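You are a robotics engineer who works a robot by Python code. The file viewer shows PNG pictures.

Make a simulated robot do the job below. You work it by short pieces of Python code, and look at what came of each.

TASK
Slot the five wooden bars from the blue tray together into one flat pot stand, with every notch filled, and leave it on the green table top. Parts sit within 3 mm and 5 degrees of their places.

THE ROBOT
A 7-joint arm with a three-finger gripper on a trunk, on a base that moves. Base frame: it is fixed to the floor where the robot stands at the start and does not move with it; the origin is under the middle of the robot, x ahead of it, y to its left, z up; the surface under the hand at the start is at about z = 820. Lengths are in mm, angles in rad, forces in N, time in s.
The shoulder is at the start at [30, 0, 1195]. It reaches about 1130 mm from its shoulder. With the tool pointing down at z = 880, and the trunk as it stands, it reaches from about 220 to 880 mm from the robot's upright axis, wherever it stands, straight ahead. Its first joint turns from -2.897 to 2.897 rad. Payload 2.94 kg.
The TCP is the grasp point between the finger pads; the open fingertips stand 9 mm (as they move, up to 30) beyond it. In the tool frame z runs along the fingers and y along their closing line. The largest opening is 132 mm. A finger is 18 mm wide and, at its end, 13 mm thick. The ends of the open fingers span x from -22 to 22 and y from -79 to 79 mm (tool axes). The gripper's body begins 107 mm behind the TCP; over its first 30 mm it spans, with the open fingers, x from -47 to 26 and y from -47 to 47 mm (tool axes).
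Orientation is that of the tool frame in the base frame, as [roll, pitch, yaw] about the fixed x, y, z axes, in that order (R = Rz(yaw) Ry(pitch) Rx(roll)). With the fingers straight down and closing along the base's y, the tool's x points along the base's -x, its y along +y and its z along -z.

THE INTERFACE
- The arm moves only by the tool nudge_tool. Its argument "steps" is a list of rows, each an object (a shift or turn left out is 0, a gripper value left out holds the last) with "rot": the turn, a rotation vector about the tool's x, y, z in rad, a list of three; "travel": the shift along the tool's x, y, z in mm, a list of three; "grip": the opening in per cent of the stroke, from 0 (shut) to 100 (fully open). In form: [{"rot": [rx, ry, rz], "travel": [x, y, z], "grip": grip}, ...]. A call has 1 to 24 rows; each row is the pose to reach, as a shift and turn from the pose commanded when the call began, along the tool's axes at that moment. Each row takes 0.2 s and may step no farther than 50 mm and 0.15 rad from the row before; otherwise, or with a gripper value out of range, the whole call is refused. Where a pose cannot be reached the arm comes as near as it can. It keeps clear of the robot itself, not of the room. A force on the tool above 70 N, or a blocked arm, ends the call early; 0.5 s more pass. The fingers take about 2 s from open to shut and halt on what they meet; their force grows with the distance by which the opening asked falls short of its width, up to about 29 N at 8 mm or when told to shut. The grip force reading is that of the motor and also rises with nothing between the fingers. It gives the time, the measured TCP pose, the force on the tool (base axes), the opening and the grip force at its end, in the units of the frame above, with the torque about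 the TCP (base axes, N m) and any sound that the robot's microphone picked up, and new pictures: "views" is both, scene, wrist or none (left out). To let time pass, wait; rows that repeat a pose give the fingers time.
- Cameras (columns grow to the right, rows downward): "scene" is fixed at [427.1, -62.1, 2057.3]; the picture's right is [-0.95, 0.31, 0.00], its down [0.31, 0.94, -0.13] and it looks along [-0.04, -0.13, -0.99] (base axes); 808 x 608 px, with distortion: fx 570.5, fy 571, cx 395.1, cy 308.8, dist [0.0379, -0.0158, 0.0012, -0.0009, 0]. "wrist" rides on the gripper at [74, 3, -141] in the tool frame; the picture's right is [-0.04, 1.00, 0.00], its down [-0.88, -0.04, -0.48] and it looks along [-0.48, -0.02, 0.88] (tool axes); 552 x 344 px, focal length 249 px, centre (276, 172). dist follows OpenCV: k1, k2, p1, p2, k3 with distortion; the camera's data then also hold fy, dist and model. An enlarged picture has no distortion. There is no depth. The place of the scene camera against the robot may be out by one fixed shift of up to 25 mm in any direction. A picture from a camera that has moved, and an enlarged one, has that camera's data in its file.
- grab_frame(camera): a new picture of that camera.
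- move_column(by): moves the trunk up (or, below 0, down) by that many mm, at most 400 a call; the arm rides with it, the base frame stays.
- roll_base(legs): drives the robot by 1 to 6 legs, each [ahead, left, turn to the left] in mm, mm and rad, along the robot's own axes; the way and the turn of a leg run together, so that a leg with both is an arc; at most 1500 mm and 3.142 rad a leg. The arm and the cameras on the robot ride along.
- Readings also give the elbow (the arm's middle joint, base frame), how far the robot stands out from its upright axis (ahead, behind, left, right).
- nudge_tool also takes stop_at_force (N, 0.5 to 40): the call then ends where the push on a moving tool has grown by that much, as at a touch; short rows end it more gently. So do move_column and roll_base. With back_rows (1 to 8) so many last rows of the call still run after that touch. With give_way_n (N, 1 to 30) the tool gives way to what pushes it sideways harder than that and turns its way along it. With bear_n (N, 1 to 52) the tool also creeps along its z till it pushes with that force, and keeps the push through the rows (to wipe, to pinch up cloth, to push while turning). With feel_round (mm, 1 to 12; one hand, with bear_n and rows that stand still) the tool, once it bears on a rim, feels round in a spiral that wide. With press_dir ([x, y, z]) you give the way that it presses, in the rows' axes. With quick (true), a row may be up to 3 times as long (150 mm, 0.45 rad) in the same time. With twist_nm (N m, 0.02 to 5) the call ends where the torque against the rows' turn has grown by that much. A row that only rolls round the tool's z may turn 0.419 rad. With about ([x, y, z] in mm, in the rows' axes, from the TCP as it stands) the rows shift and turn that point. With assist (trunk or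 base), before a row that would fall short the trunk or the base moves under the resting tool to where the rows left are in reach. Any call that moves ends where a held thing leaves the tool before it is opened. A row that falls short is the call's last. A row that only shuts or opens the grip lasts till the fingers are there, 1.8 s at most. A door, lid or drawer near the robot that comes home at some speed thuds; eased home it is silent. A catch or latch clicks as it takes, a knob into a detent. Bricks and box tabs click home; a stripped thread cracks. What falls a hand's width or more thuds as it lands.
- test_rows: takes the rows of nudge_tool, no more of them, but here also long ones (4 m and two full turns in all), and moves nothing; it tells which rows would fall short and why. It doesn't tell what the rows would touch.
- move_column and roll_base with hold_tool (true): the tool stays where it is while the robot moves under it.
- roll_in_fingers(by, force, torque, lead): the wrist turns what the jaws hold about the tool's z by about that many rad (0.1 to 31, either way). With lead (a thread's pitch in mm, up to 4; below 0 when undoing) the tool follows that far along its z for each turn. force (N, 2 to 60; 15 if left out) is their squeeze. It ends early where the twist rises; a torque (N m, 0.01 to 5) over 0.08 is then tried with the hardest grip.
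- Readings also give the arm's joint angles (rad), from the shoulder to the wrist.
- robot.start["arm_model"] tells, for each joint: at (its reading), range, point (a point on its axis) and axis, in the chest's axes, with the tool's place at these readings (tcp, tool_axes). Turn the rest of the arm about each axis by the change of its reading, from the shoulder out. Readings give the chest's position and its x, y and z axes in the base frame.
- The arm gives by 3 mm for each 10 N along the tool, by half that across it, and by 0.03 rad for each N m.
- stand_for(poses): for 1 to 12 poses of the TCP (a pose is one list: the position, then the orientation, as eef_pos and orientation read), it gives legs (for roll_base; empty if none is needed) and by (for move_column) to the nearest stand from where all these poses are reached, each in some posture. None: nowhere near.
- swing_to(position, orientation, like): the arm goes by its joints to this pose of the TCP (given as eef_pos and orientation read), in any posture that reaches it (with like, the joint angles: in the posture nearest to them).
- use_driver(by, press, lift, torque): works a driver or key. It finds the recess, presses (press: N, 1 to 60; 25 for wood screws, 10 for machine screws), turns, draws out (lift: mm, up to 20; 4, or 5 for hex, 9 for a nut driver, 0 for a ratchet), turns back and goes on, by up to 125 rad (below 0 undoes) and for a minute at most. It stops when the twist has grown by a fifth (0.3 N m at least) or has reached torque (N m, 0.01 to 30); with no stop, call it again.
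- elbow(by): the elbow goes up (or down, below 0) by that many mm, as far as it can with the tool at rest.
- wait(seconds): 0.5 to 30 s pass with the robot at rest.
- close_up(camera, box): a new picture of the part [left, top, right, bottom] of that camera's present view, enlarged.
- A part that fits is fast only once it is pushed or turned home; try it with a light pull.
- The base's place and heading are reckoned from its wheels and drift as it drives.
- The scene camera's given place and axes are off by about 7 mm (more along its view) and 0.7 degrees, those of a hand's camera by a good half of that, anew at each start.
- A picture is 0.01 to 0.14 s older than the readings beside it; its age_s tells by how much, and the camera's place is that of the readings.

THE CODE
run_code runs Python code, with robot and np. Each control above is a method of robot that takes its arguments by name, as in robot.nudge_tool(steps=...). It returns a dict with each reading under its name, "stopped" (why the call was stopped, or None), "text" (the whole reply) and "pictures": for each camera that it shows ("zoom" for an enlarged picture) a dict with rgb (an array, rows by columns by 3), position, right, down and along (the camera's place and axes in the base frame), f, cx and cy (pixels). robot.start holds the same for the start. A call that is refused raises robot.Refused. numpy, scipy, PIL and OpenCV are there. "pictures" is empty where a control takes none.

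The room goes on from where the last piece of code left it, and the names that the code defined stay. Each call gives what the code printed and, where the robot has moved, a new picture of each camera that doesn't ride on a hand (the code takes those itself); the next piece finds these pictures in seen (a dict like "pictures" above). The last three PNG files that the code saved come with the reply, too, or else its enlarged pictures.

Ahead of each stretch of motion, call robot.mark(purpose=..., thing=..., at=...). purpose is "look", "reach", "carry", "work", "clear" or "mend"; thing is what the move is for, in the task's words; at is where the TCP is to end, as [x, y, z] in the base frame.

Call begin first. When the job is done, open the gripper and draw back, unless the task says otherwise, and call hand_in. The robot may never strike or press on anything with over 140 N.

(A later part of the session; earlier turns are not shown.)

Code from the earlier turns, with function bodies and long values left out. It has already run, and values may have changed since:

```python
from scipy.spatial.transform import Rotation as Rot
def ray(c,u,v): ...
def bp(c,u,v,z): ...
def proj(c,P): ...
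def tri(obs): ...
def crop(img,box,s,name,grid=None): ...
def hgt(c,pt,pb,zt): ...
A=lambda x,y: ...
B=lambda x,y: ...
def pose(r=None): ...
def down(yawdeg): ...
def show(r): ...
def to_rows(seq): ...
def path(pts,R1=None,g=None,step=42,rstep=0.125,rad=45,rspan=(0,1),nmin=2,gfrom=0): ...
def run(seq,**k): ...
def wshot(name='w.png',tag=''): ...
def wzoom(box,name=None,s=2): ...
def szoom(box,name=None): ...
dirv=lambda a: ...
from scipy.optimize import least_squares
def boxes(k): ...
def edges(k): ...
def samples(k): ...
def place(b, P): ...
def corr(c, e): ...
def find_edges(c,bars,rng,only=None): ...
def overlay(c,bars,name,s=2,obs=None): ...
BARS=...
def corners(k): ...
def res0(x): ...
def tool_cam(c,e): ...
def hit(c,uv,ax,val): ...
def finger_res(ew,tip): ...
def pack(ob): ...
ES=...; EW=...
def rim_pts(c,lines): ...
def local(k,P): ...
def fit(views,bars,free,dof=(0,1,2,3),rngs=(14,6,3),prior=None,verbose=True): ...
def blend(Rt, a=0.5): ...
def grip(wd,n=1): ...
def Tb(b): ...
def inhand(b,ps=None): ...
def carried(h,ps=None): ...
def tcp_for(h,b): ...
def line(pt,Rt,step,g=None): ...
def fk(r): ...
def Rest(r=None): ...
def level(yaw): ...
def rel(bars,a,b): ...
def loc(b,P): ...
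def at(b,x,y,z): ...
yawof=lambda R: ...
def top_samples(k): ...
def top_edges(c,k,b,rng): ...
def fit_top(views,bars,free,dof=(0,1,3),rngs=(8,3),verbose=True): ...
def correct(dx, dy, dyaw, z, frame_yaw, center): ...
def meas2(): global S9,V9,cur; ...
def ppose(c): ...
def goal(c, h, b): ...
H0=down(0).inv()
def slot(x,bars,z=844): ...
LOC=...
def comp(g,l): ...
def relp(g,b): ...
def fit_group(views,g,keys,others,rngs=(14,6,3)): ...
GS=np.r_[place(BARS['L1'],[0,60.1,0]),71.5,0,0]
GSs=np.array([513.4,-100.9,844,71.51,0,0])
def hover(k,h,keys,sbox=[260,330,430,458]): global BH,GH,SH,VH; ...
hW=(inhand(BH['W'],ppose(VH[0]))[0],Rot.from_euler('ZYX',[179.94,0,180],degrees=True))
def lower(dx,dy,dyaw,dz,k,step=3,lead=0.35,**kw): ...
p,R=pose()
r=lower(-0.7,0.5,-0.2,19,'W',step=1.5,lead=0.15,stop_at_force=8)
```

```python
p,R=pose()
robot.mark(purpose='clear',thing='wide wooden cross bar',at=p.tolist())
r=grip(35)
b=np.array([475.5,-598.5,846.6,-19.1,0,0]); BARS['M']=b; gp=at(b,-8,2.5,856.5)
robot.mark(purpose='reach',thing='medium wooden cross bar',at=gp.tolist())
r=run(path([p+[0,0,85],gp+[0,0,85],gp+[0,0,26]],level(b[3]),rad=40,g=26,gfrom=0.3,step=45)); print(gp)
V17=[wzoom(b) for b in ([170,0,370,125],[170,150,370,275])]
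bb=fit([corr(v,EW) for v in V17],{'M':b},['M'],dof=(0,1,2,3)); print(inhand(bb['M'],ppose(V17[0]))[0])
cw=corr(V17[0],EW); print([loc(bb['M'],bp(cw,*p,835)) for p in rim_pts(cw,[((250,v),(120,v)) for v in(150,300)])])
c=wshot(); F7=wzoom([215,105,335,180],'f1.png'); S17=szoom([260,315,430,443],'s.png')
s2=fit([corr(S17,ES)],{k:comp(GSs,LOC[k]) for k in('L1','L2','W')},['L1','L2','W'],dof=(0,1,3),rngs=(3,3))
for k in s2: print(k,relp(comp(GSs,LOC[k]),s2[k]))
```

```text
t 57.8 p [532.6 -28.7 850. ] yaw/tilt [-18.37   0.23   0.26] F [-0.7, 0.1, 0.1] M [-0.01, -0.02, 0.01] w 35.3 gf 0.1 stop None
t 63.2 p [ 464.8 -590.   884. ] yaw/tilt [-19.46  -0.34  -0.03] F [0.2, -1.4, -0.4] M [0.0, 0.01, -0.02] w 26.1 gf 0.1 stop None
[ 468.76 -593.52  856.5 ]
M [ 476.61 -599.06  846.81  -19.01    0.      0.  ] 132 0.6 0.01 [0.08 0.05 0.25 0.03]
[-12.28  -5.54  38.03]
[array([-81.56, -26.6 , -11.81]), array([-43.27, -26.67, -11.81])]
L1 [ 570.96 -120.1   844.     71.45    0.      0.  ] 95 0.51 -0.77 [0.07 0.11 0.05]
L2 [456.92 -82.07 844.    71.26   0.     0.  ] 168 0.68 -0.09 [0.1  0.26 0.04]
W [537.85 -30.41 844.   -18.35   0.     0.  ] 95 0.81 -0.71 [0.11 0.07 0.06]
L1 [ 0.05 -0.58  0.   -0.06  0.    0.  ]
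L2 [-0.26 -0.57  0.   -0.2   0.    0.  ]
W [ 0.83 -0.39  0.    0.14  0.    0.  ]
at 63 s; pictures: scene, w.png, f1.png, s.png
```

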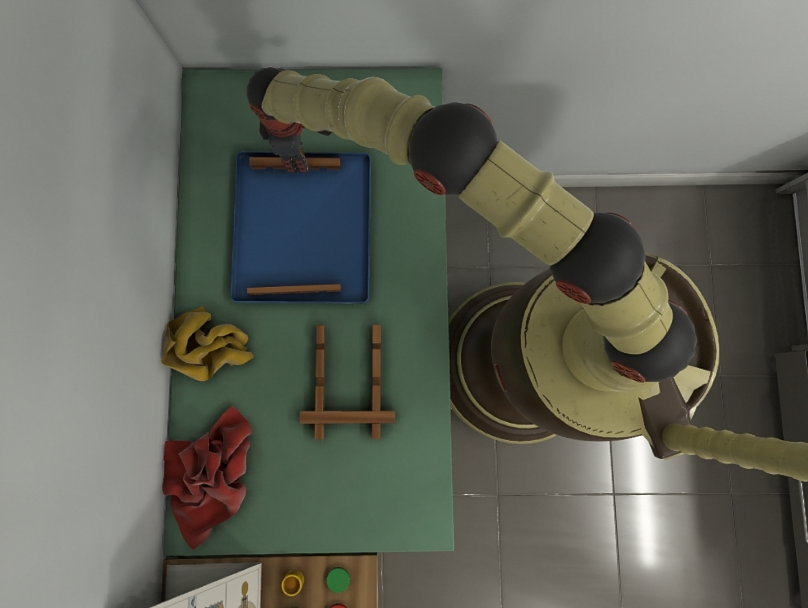

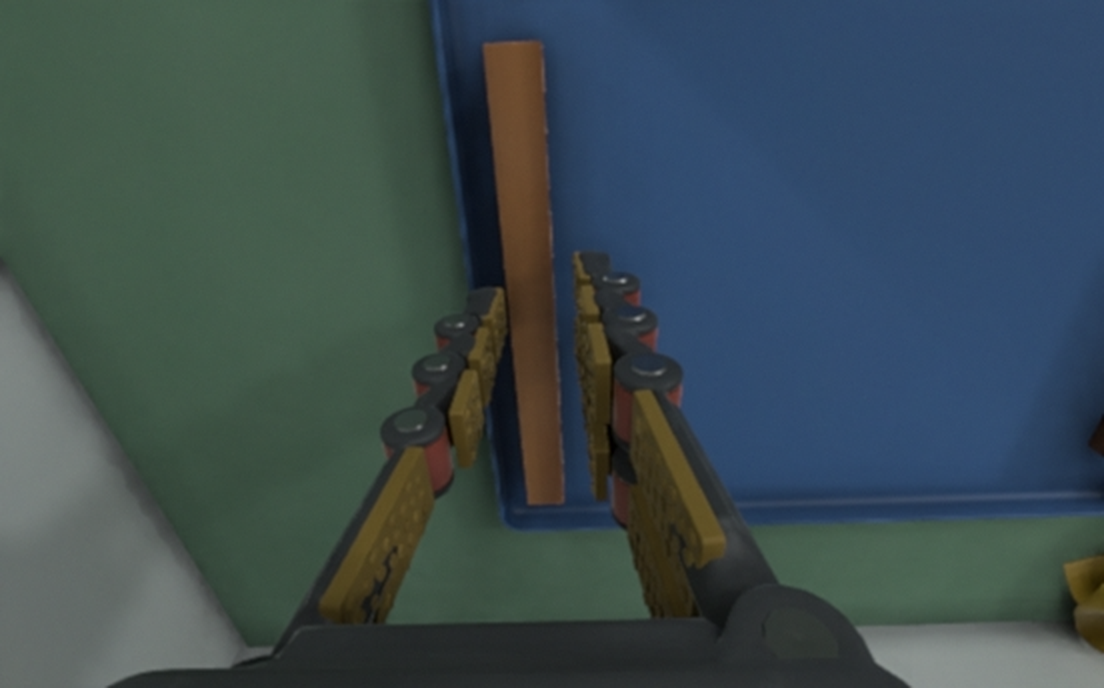

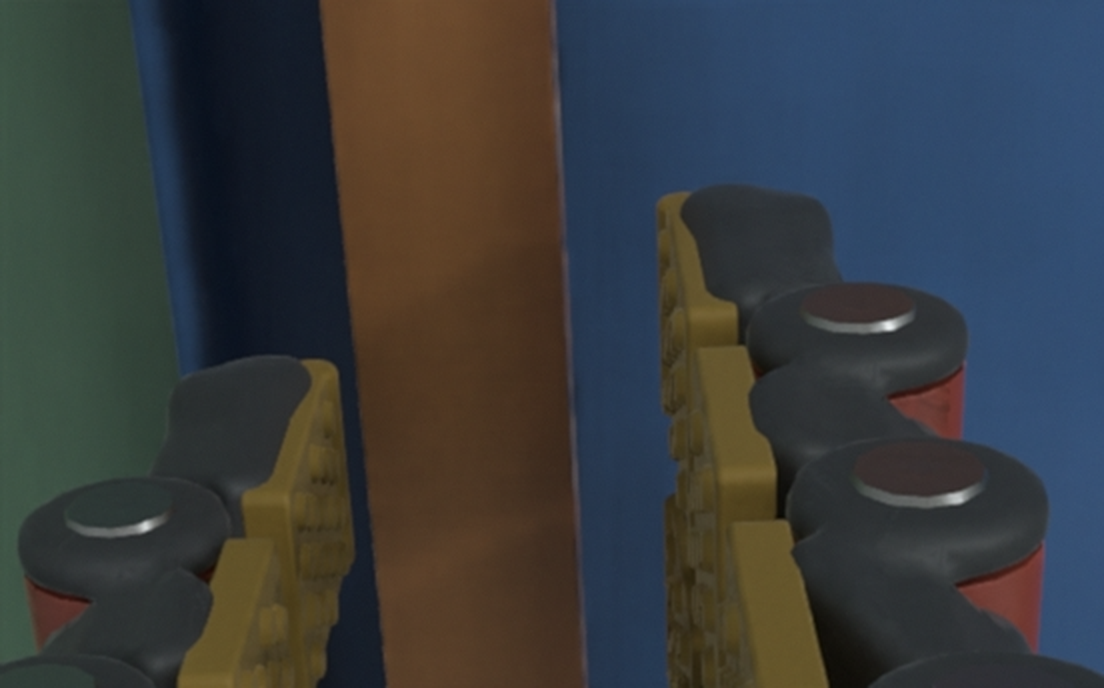

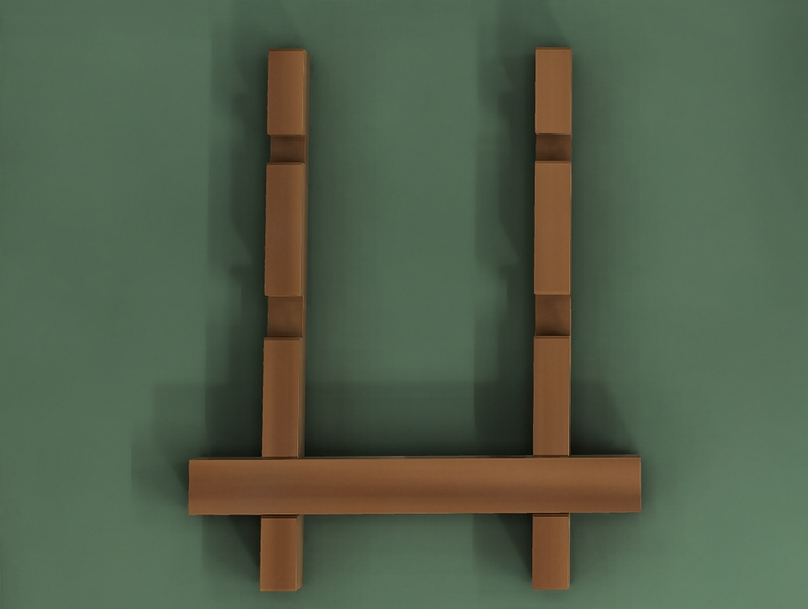

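```python
b=bb['M']; seq=[]
for x_,y,d in [(-10,3.5,36),(-8,2.2,33.5),(-8,2.2,30),(-8,2.2,26),(-8,2.6,23),(-8,4.5,21.7),(-8,7,21.3),(-8,8.7,21),(-8,9.2,19.5),(-8,9.2,16.5),(-8,9.2,13),(-8,9.2,10.3)]:
    q,Rt=goal(V17[0],(np.array([x_,-y,d]),H0),b); seq.append((q,Rt,None))
r=run(seq,stop_at_force=5)
V18=[wzoom(b_) for b_ in ([170,0,370,125],[170,160,370,285])]
b18=fit([corr(v,EW) for v in V18],{'M':np.r_[place(b,[0,3,0]),b[3:]]},['M'],dof=(0,1,2,3)); print(inhand(b18['M'],ppose(V18[0]))[0])
F7=wzoom([215,105,335,180],'f1.png')
```

```text
t 66.1 p [ 470.7 -589.4  857.1] yaw/tilt [-18.94   0.17  -0.09] F [-0.3, -0.5, 0.6] M [-0.01, 0.03, -0.01] w 26.1 gf 0.3 stop None
M [ 476.95 -596.66  847.84  -18.94    0.      0.  ] 118 0.6 -0.11 [0.07 0.05 0.21 0.03]
[-7.37 -6.09 10.9 ]
at 66 s; pictures: scene, f1.png
```

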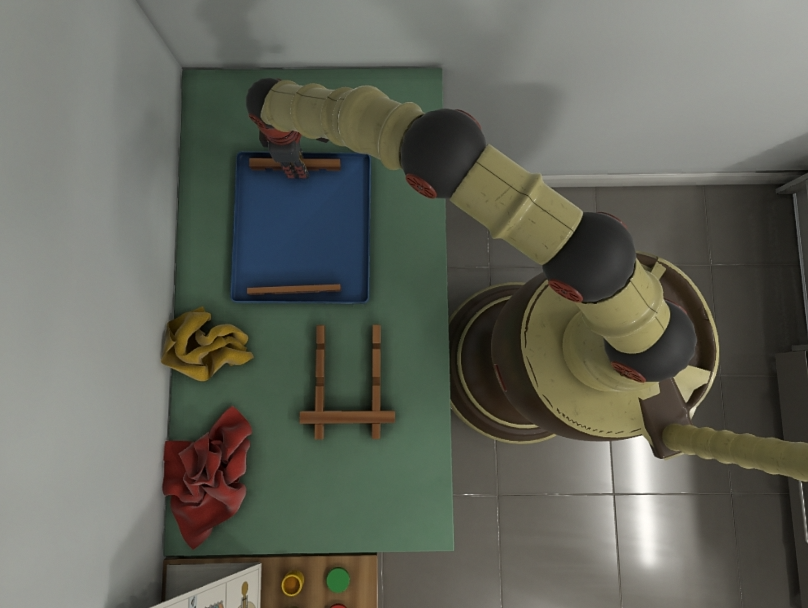

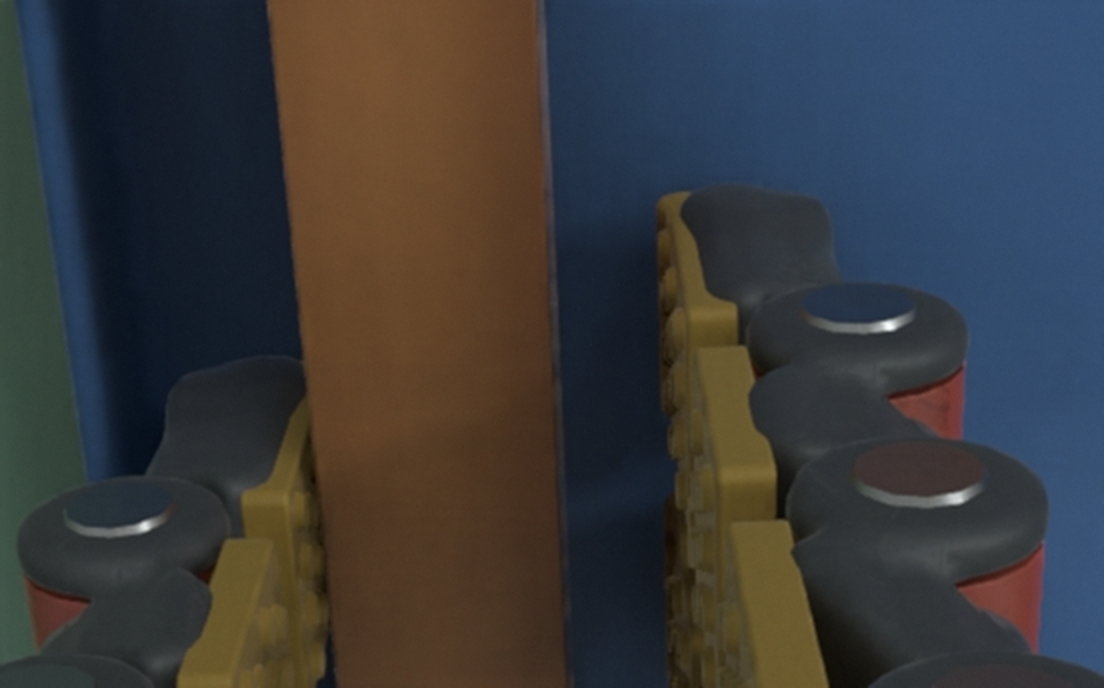

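```python
r=grip(0)
V19=[wzoom(b_) for b_ in ([170,0,370,125],[170,160,370,285])]; ps_=ppose(V19[0])
g=carried((np.array([-7.4,-1.9,10.9]),hW[1]),ps_)
b19=fit([corr(v,EW) for v in V19],{'M':g},['M'],dof=(0,1,2,3),rngs=(6,3)); hM=inhand(b19['M'],ps_); print(hM[0],hM[1].as_euler('ZYX',degrees=True))
assert 16.5<r['width']<19
GS=np.array([514.5,-101.6,843,71.4,0,0]); GSs=np.array([513.7,-101.1,844,71.42,0,0]); LOC['L2']=np.array([-0.3,60.05,0,-0.12,0,0]); LOC['L1']=np.array([0,-60.05,0,0.03,0,0]); LOC['W']=np.array([74.8,-0.1,0,-89.8,0,0])
q,Rt=goal(V19[0],hM,comp(GS,LOC['M'])); print(q)
p,R=pose()
robot.mark(purpose='carry',thing='medium wooden cross bar',at=q.tolist())
r=run(path([p+[0,0,72],q+[0,0,76],q+[0,0,32]],Rt,rad=30,step=38))
c=wshot()
if not r['stopped']: hover('M',hM,['L1','L2','W'])
```

```text
t 67.0 p [ 471.3 -590.1  857.2] yaw/tilt [-18.94   0.23  -0.09] F [-0.8, -1.2, -0.3] M [0.02, 0.03, 0.04] w 18.0 gf 28.7 stop None
M [ 477.11 -592.25  845.38  -18.84    0.35    0.15] 124 0.32 -0.12 [0.07 0.04 0.21 0.02]
[-7.22 -1.97 10.39] [179.84  -0.   180.  ]
[508.63 -99.43 854.77]
t 72.4 p [509.5 -98.8 886.4] yaw/tilt [-18.83  -0.06   0.26] F [0.6, -0.1, 0.4] M [0.02, -0.03, 0.0] w 18.0 gf 29.1 stop None
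stand [ 515.71 -101.79  842.04   71.24    0.15   -0.56] 168 0.65 -0.34 [0.05 0.07 0.11 0.03 0.08 0.07]
by grip    [ 1.26 -0.54 35.29 -0.11  0.23  0.49]
M [ 516.48 -102.47  877.24  -18.93   -0.33    0.35] 98 0.37 -0.27 [0.06 0.04 0.19 0.02]
silhouette [ 1.3  -0.49 35.19 -0.17  0.23  0.49] [-7.25 -1.92 10.48]
top M [ 516.34 -102.37  876.14  -18.85   -1.14    0.35] 113 0.43 0.5 [0.11 0.04 0.63 0.03 0.37]
top        [ 1.12 -0.43 34.09 -0.09 -0.59  0.49] [-7.08 -1.88 11.59]
top M [ 514.16 -101.41  879.19  -18.75    0.23    0.49] 28 0.33 0.07 [0.22 0.14]
scene      [ 0.53 -0.15 35.19 -0.17  0.23  0.49]
hand [-18.84  -0.2    0.16]
at 72 s; pictures: scene, o.png, o2.png, s.png
```

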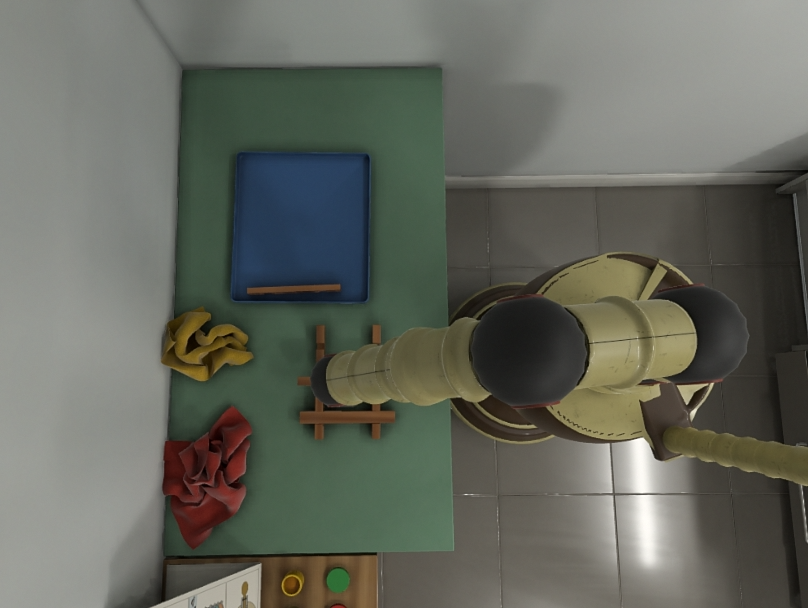

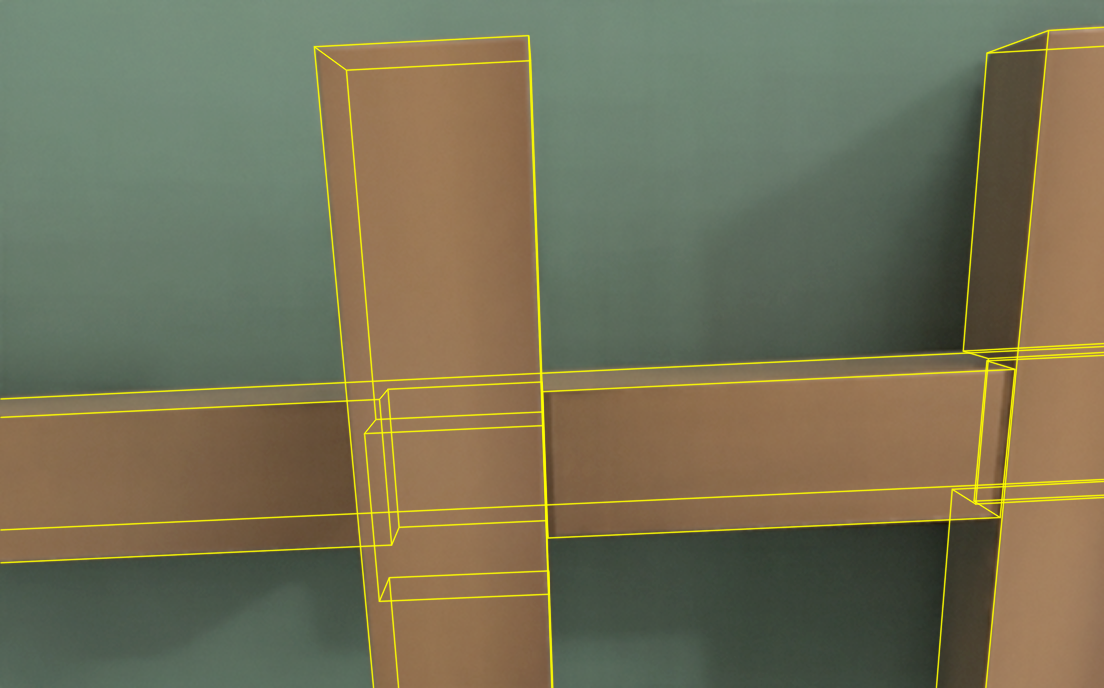

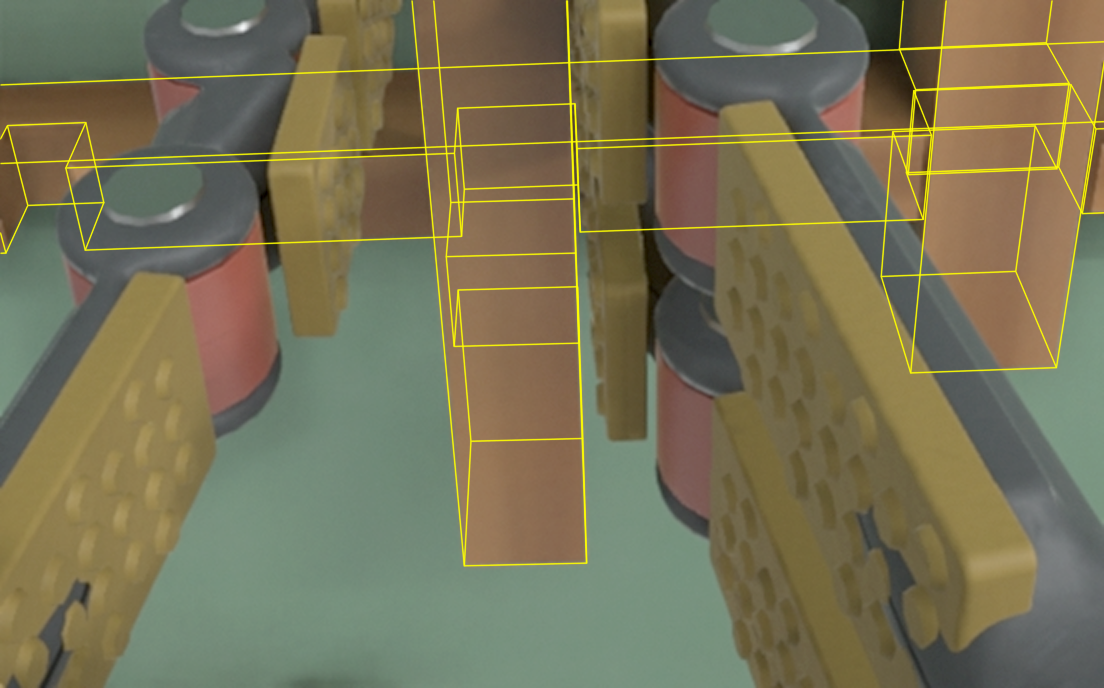

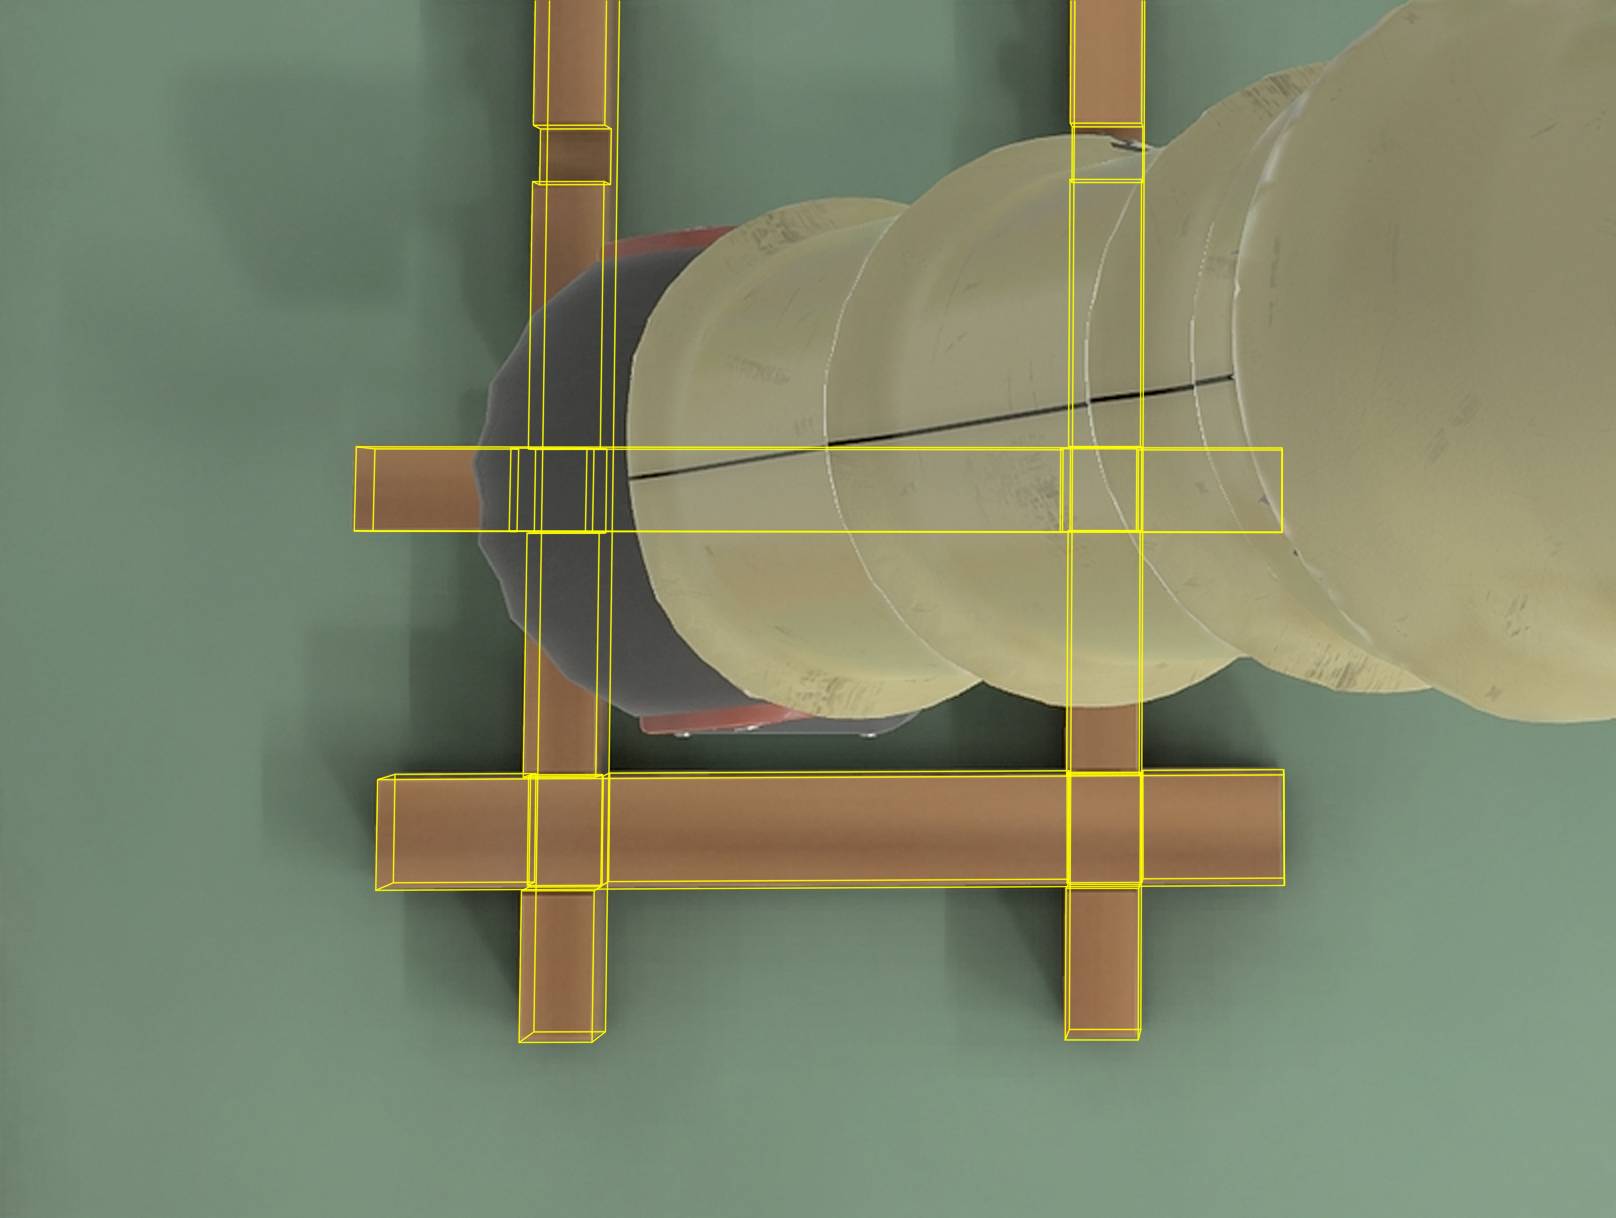

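```python
r=lower(-0.9,0.35,0.25,19,'M',step=3.2,lead=0.3,stop_at_force=4)
hover('M',hM,['L1','L2','W'])
import os; os.remove('o2.png'); os.remove('s.png')
```

```text
t 73.9 p [506.5 -99.6 868. ] yaw/tilt [-18.43  -0.17   0.09] F [-0.2, 0.2, -0.3] M [-0.05, -0.02, -0.02] w 18.0 gf 29.0 stop None
stand [ 514.36 -102.11  841.55   71.29    0.21   -0.18] 150 0.79 -0.55 [0.05 0.07 0.1  0.03 0.07 0.06]
by grip    [-0.8  -0.35 15.83  0.4   0.11  0.4 ]
M [ 513.5  -102.1   857.26  -18.36   -0.07    0.19] 77 0.36 -0.15 [0.06 0.04 0.2  0.02]
silhouette [-0.77 -0.32 15.71  0.35  0.11  0.4 ] [-7.24 -1.94 10.51]
top M [ 513.36 -102.01  856.15  -18.29   -0.85    0.19] 115 0.33 0.49 [0.1  0.04 0.58 0.03 0.34]
top        [-0.93 -0.28 14.6   0.41 -0.67  0.4 ] [-7.08 -1.9  11.62]
top M [ 512.42 -101.13  859.71  -18.23    0.11    0.4 ] 29 0.33 0.08 [0.19 0.13]
scene      [-1.2  -0.43 15.71  0.35  0.11  0.4 ]
hand [-18.38  -0.14   0.04]
at 74 s; pictures: scene, o.png
```

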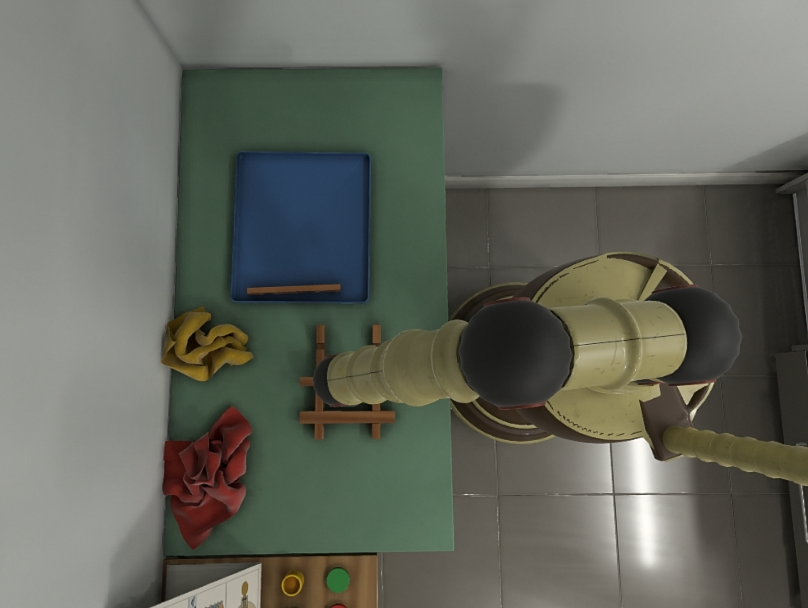

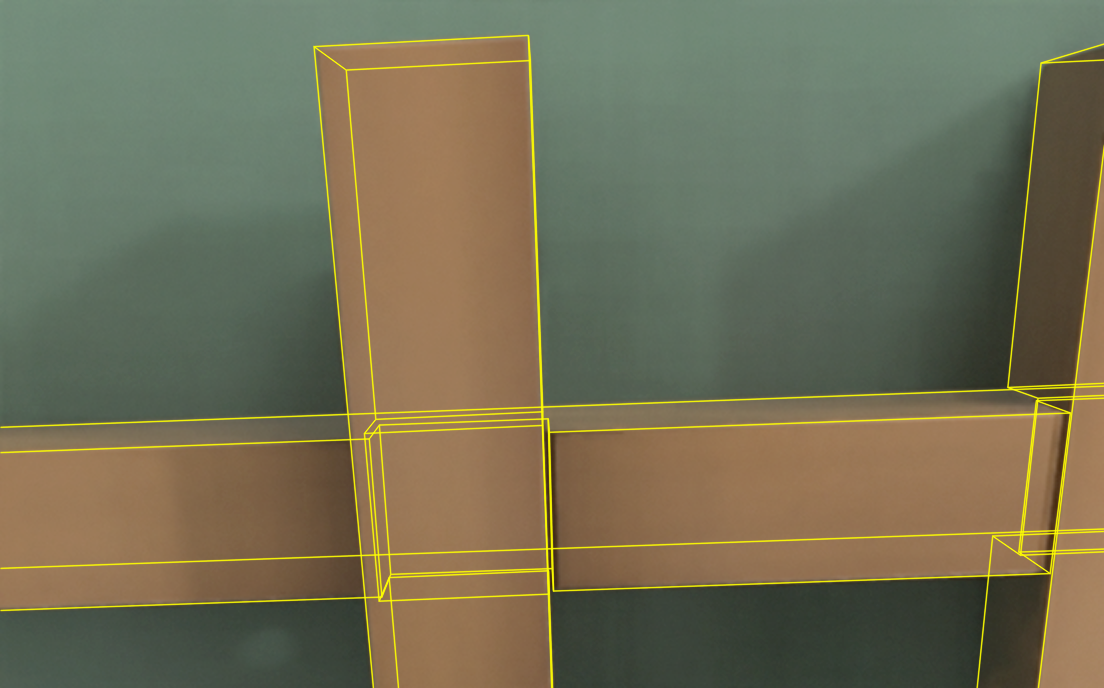

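```python
p,R=pose()
robot.mark(purpose='work',thing='medium wooden cross bar',at=[float(p[0]),float(p[1]),852.5])
r=lower(0.8,0.15,-0.15,17.5,'M',step=1.5,lead=0.12,stop_at_force=8)
hover('M',hM,['L1','L2','W'])
```

```text
t 76.6 p [ 507.  -100.4  852.1] yaw/tilt [-18.37   0.4   -0.32] F [-1.5, -1.5, 6.3] M [0.04, -0.03, -0.06] w 18.0 gf 29.2 stop None
stand [ 514.64 -101.49  842.62   71.34   -0.06   -0.13] 143 0.82 -0.42 [0.05 0.07 0.09 0.03 0.07 0.06]
by grip    [ 0.12 -0.14  0.67  0.31  0.36 -0.32]
M [ 514.71 -101.64  843.24  -18.42    0.23   -0.26] 62 0.35 -0.11 [0.06 0.05 0.19 0.03]
silhouette [ 0.12 -0.12  0.62  0.24  0.36 -0.32] [-7.21 -1.95 10.44]
top M [ 514.59 -101.59  842.26  -18.38   -0.48   -0.26] 116 0.35 0.27 [0.1  0.04 0.59 0.04 0.34]
top        [-0.02 -0.11 -0.36  0.29 -0.35 -0.32] [-7.08 -1.93 11.41]
top M [ 512.99 -101.55  844.62  -18.34    0.36   -0.32] 28 0.16 0.04 [0.18 0.13]
scene      [-0.53 -0.66  0.62  0.24  0.36 -0.32]
hand [-18.42   0.31  -0.39]
at 77 s; pictures: scene, o.png, o2.png, s.png
```

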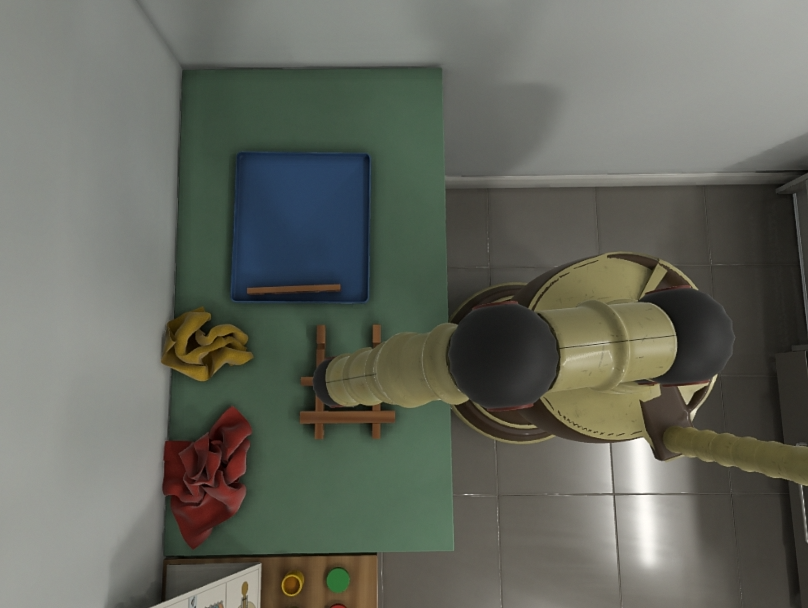

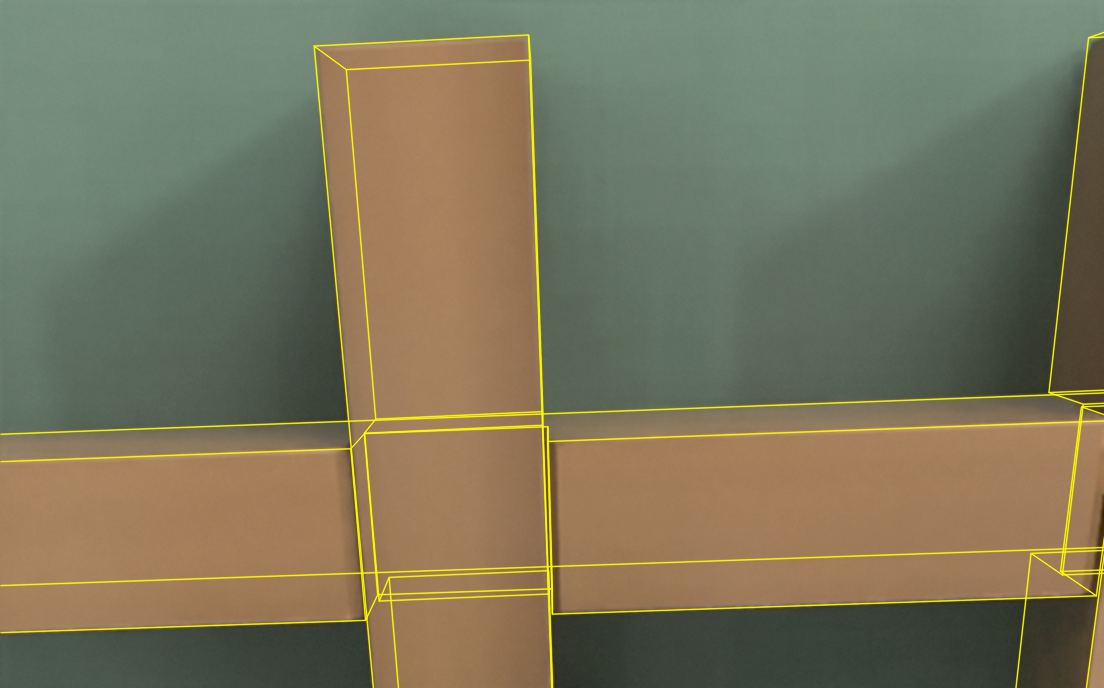

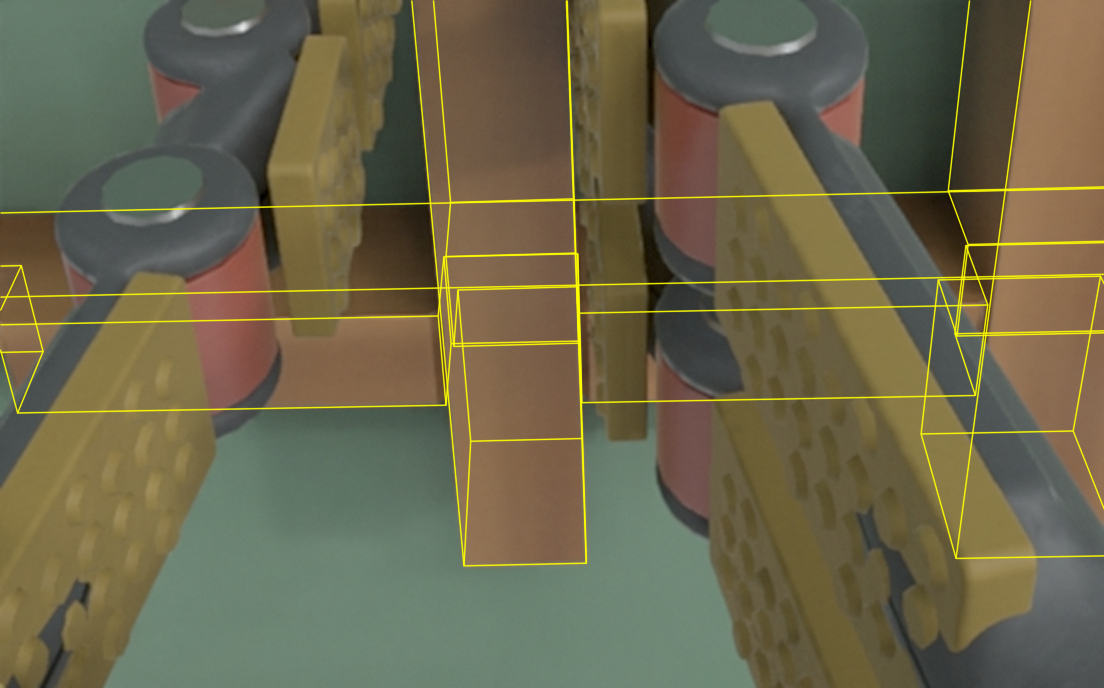

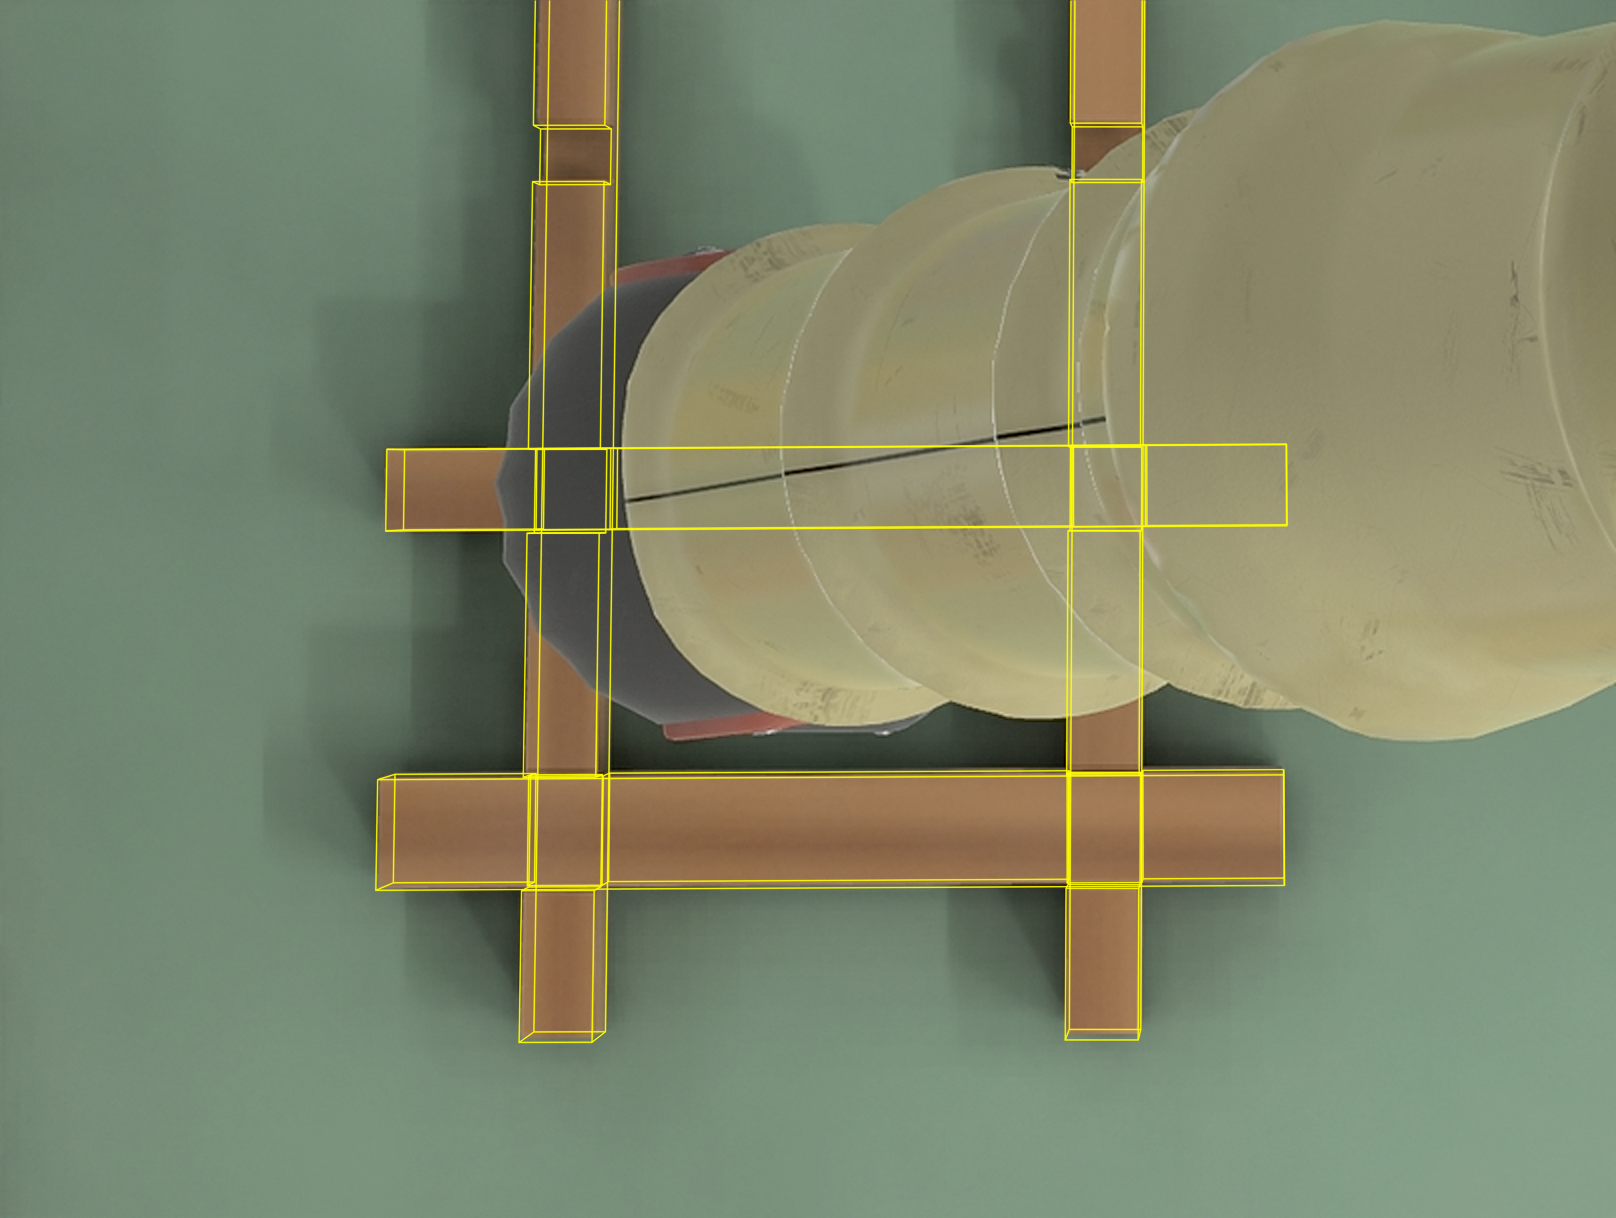

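```python
p,R=pose()
robot.mark(purpose='clear',thing='medium wooden cross bar',at=p.tolist())
r=grip(29)
b=np.array([563.2,-326.9,846.6,-16.3,0,0]); BARS['N']=b; gp=at(b,-8,0.8,856.5)
robot.mark(purpose='reach',thing='narrow wooden cross bar',at=gp.tolist())
r=run(path([p+[0,0,75],gp+[0,0,72],gp+[0,0,26]],level(b[3]),rad=35,g=20,gfrom=0.35,step=40)); print(gp)
V20=[wzoom(b) for b in ([170,0,370,125],[170,150,370,275])]
bb=fit([corr(v,EW) for v in V20],{'N':b},['N'],dof=(0,1,2,3)); print(inhand(bb['N'],ppose(V20[0]))[0])
cw=corr(V20[0],EW); print([loc(bb['N'],bp(cw,*p,835)) for p in rim_pts(cw,[((300,v),(420,v)) for v in(100,300)])])
c=wshot(); F7=wzoom([215,105,335,180],'f1.png'); S20=szoom([260,315,430,443],'s.png')
s2=fit([corr(S20,ES)],{k:comp(GSs,LOC[k]) for k in('L1','L2','W','M')},['L1','L2','W','M'],dof=(0,1,3),rngs=(3,3))
for k in s2: print(k,relp(comp(GSs,LOC[k]),s2[k]))
```

```text
t 78.0 p [ 507.2 -100.2  851.6] yaw/tilt [-18.37   0.52  -0.38] F [0.3, -0.5, 0.5] M [-0.02, 0.01, -0.03] w 29.3 gf 0.1 stop None
t 81.3 p [ 555.8 -323.4  880.2] yaw/tilt [-16.42  -0.23   0.03] F [0.9, 0.7, 0.4] M [0.01, -0.03, 0.01] w 20.6 gf 0.1 stop None
[ 555.75 -323.89  856.5 ]
N [ 564.1  -328.32  846.24  -16.46    0.      0.  ] 136 0.57 0.18 [0.08 0.05 0.24 0.03]
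[-7.9  -2.85 34.94]
[array([-85.61,  32.58, -11.24]), array([-37.29,  30.13, -11.24])]
L1 [ 570.51 -120.32  844.     71.42    0.      0.  ] 81 0.57 -0.85 [0.08 0.12 0.05]
L2 [456.56 -82.52 844.    71.46   0.     0.  ] 162 0.74 0.0 [0.09 0.24 0.04]
W [537.38 -30.48 844.   -18.27   0.     0.  ] 90 0.58 -0.79 [0.1  0.07 0.06]
M [ 513.5  -101.91  844.    -18.29    0.      0.  ] 142 0.33 0.02 [0.15 0.07 0.04]
L1 [-0.11  0.07  0.   -0.03  0.    0.  ]
L2 [-0.29  0.03  0.    0.16  0.    0.  ]
W [-0.16 -0.31  0.    0.11  0.    0.  ]
M [ 0.07 -0.84  0.    0.29  0.    0.  ]
at 81 s; pictures: scene, w.png, f1.png, s.png
```

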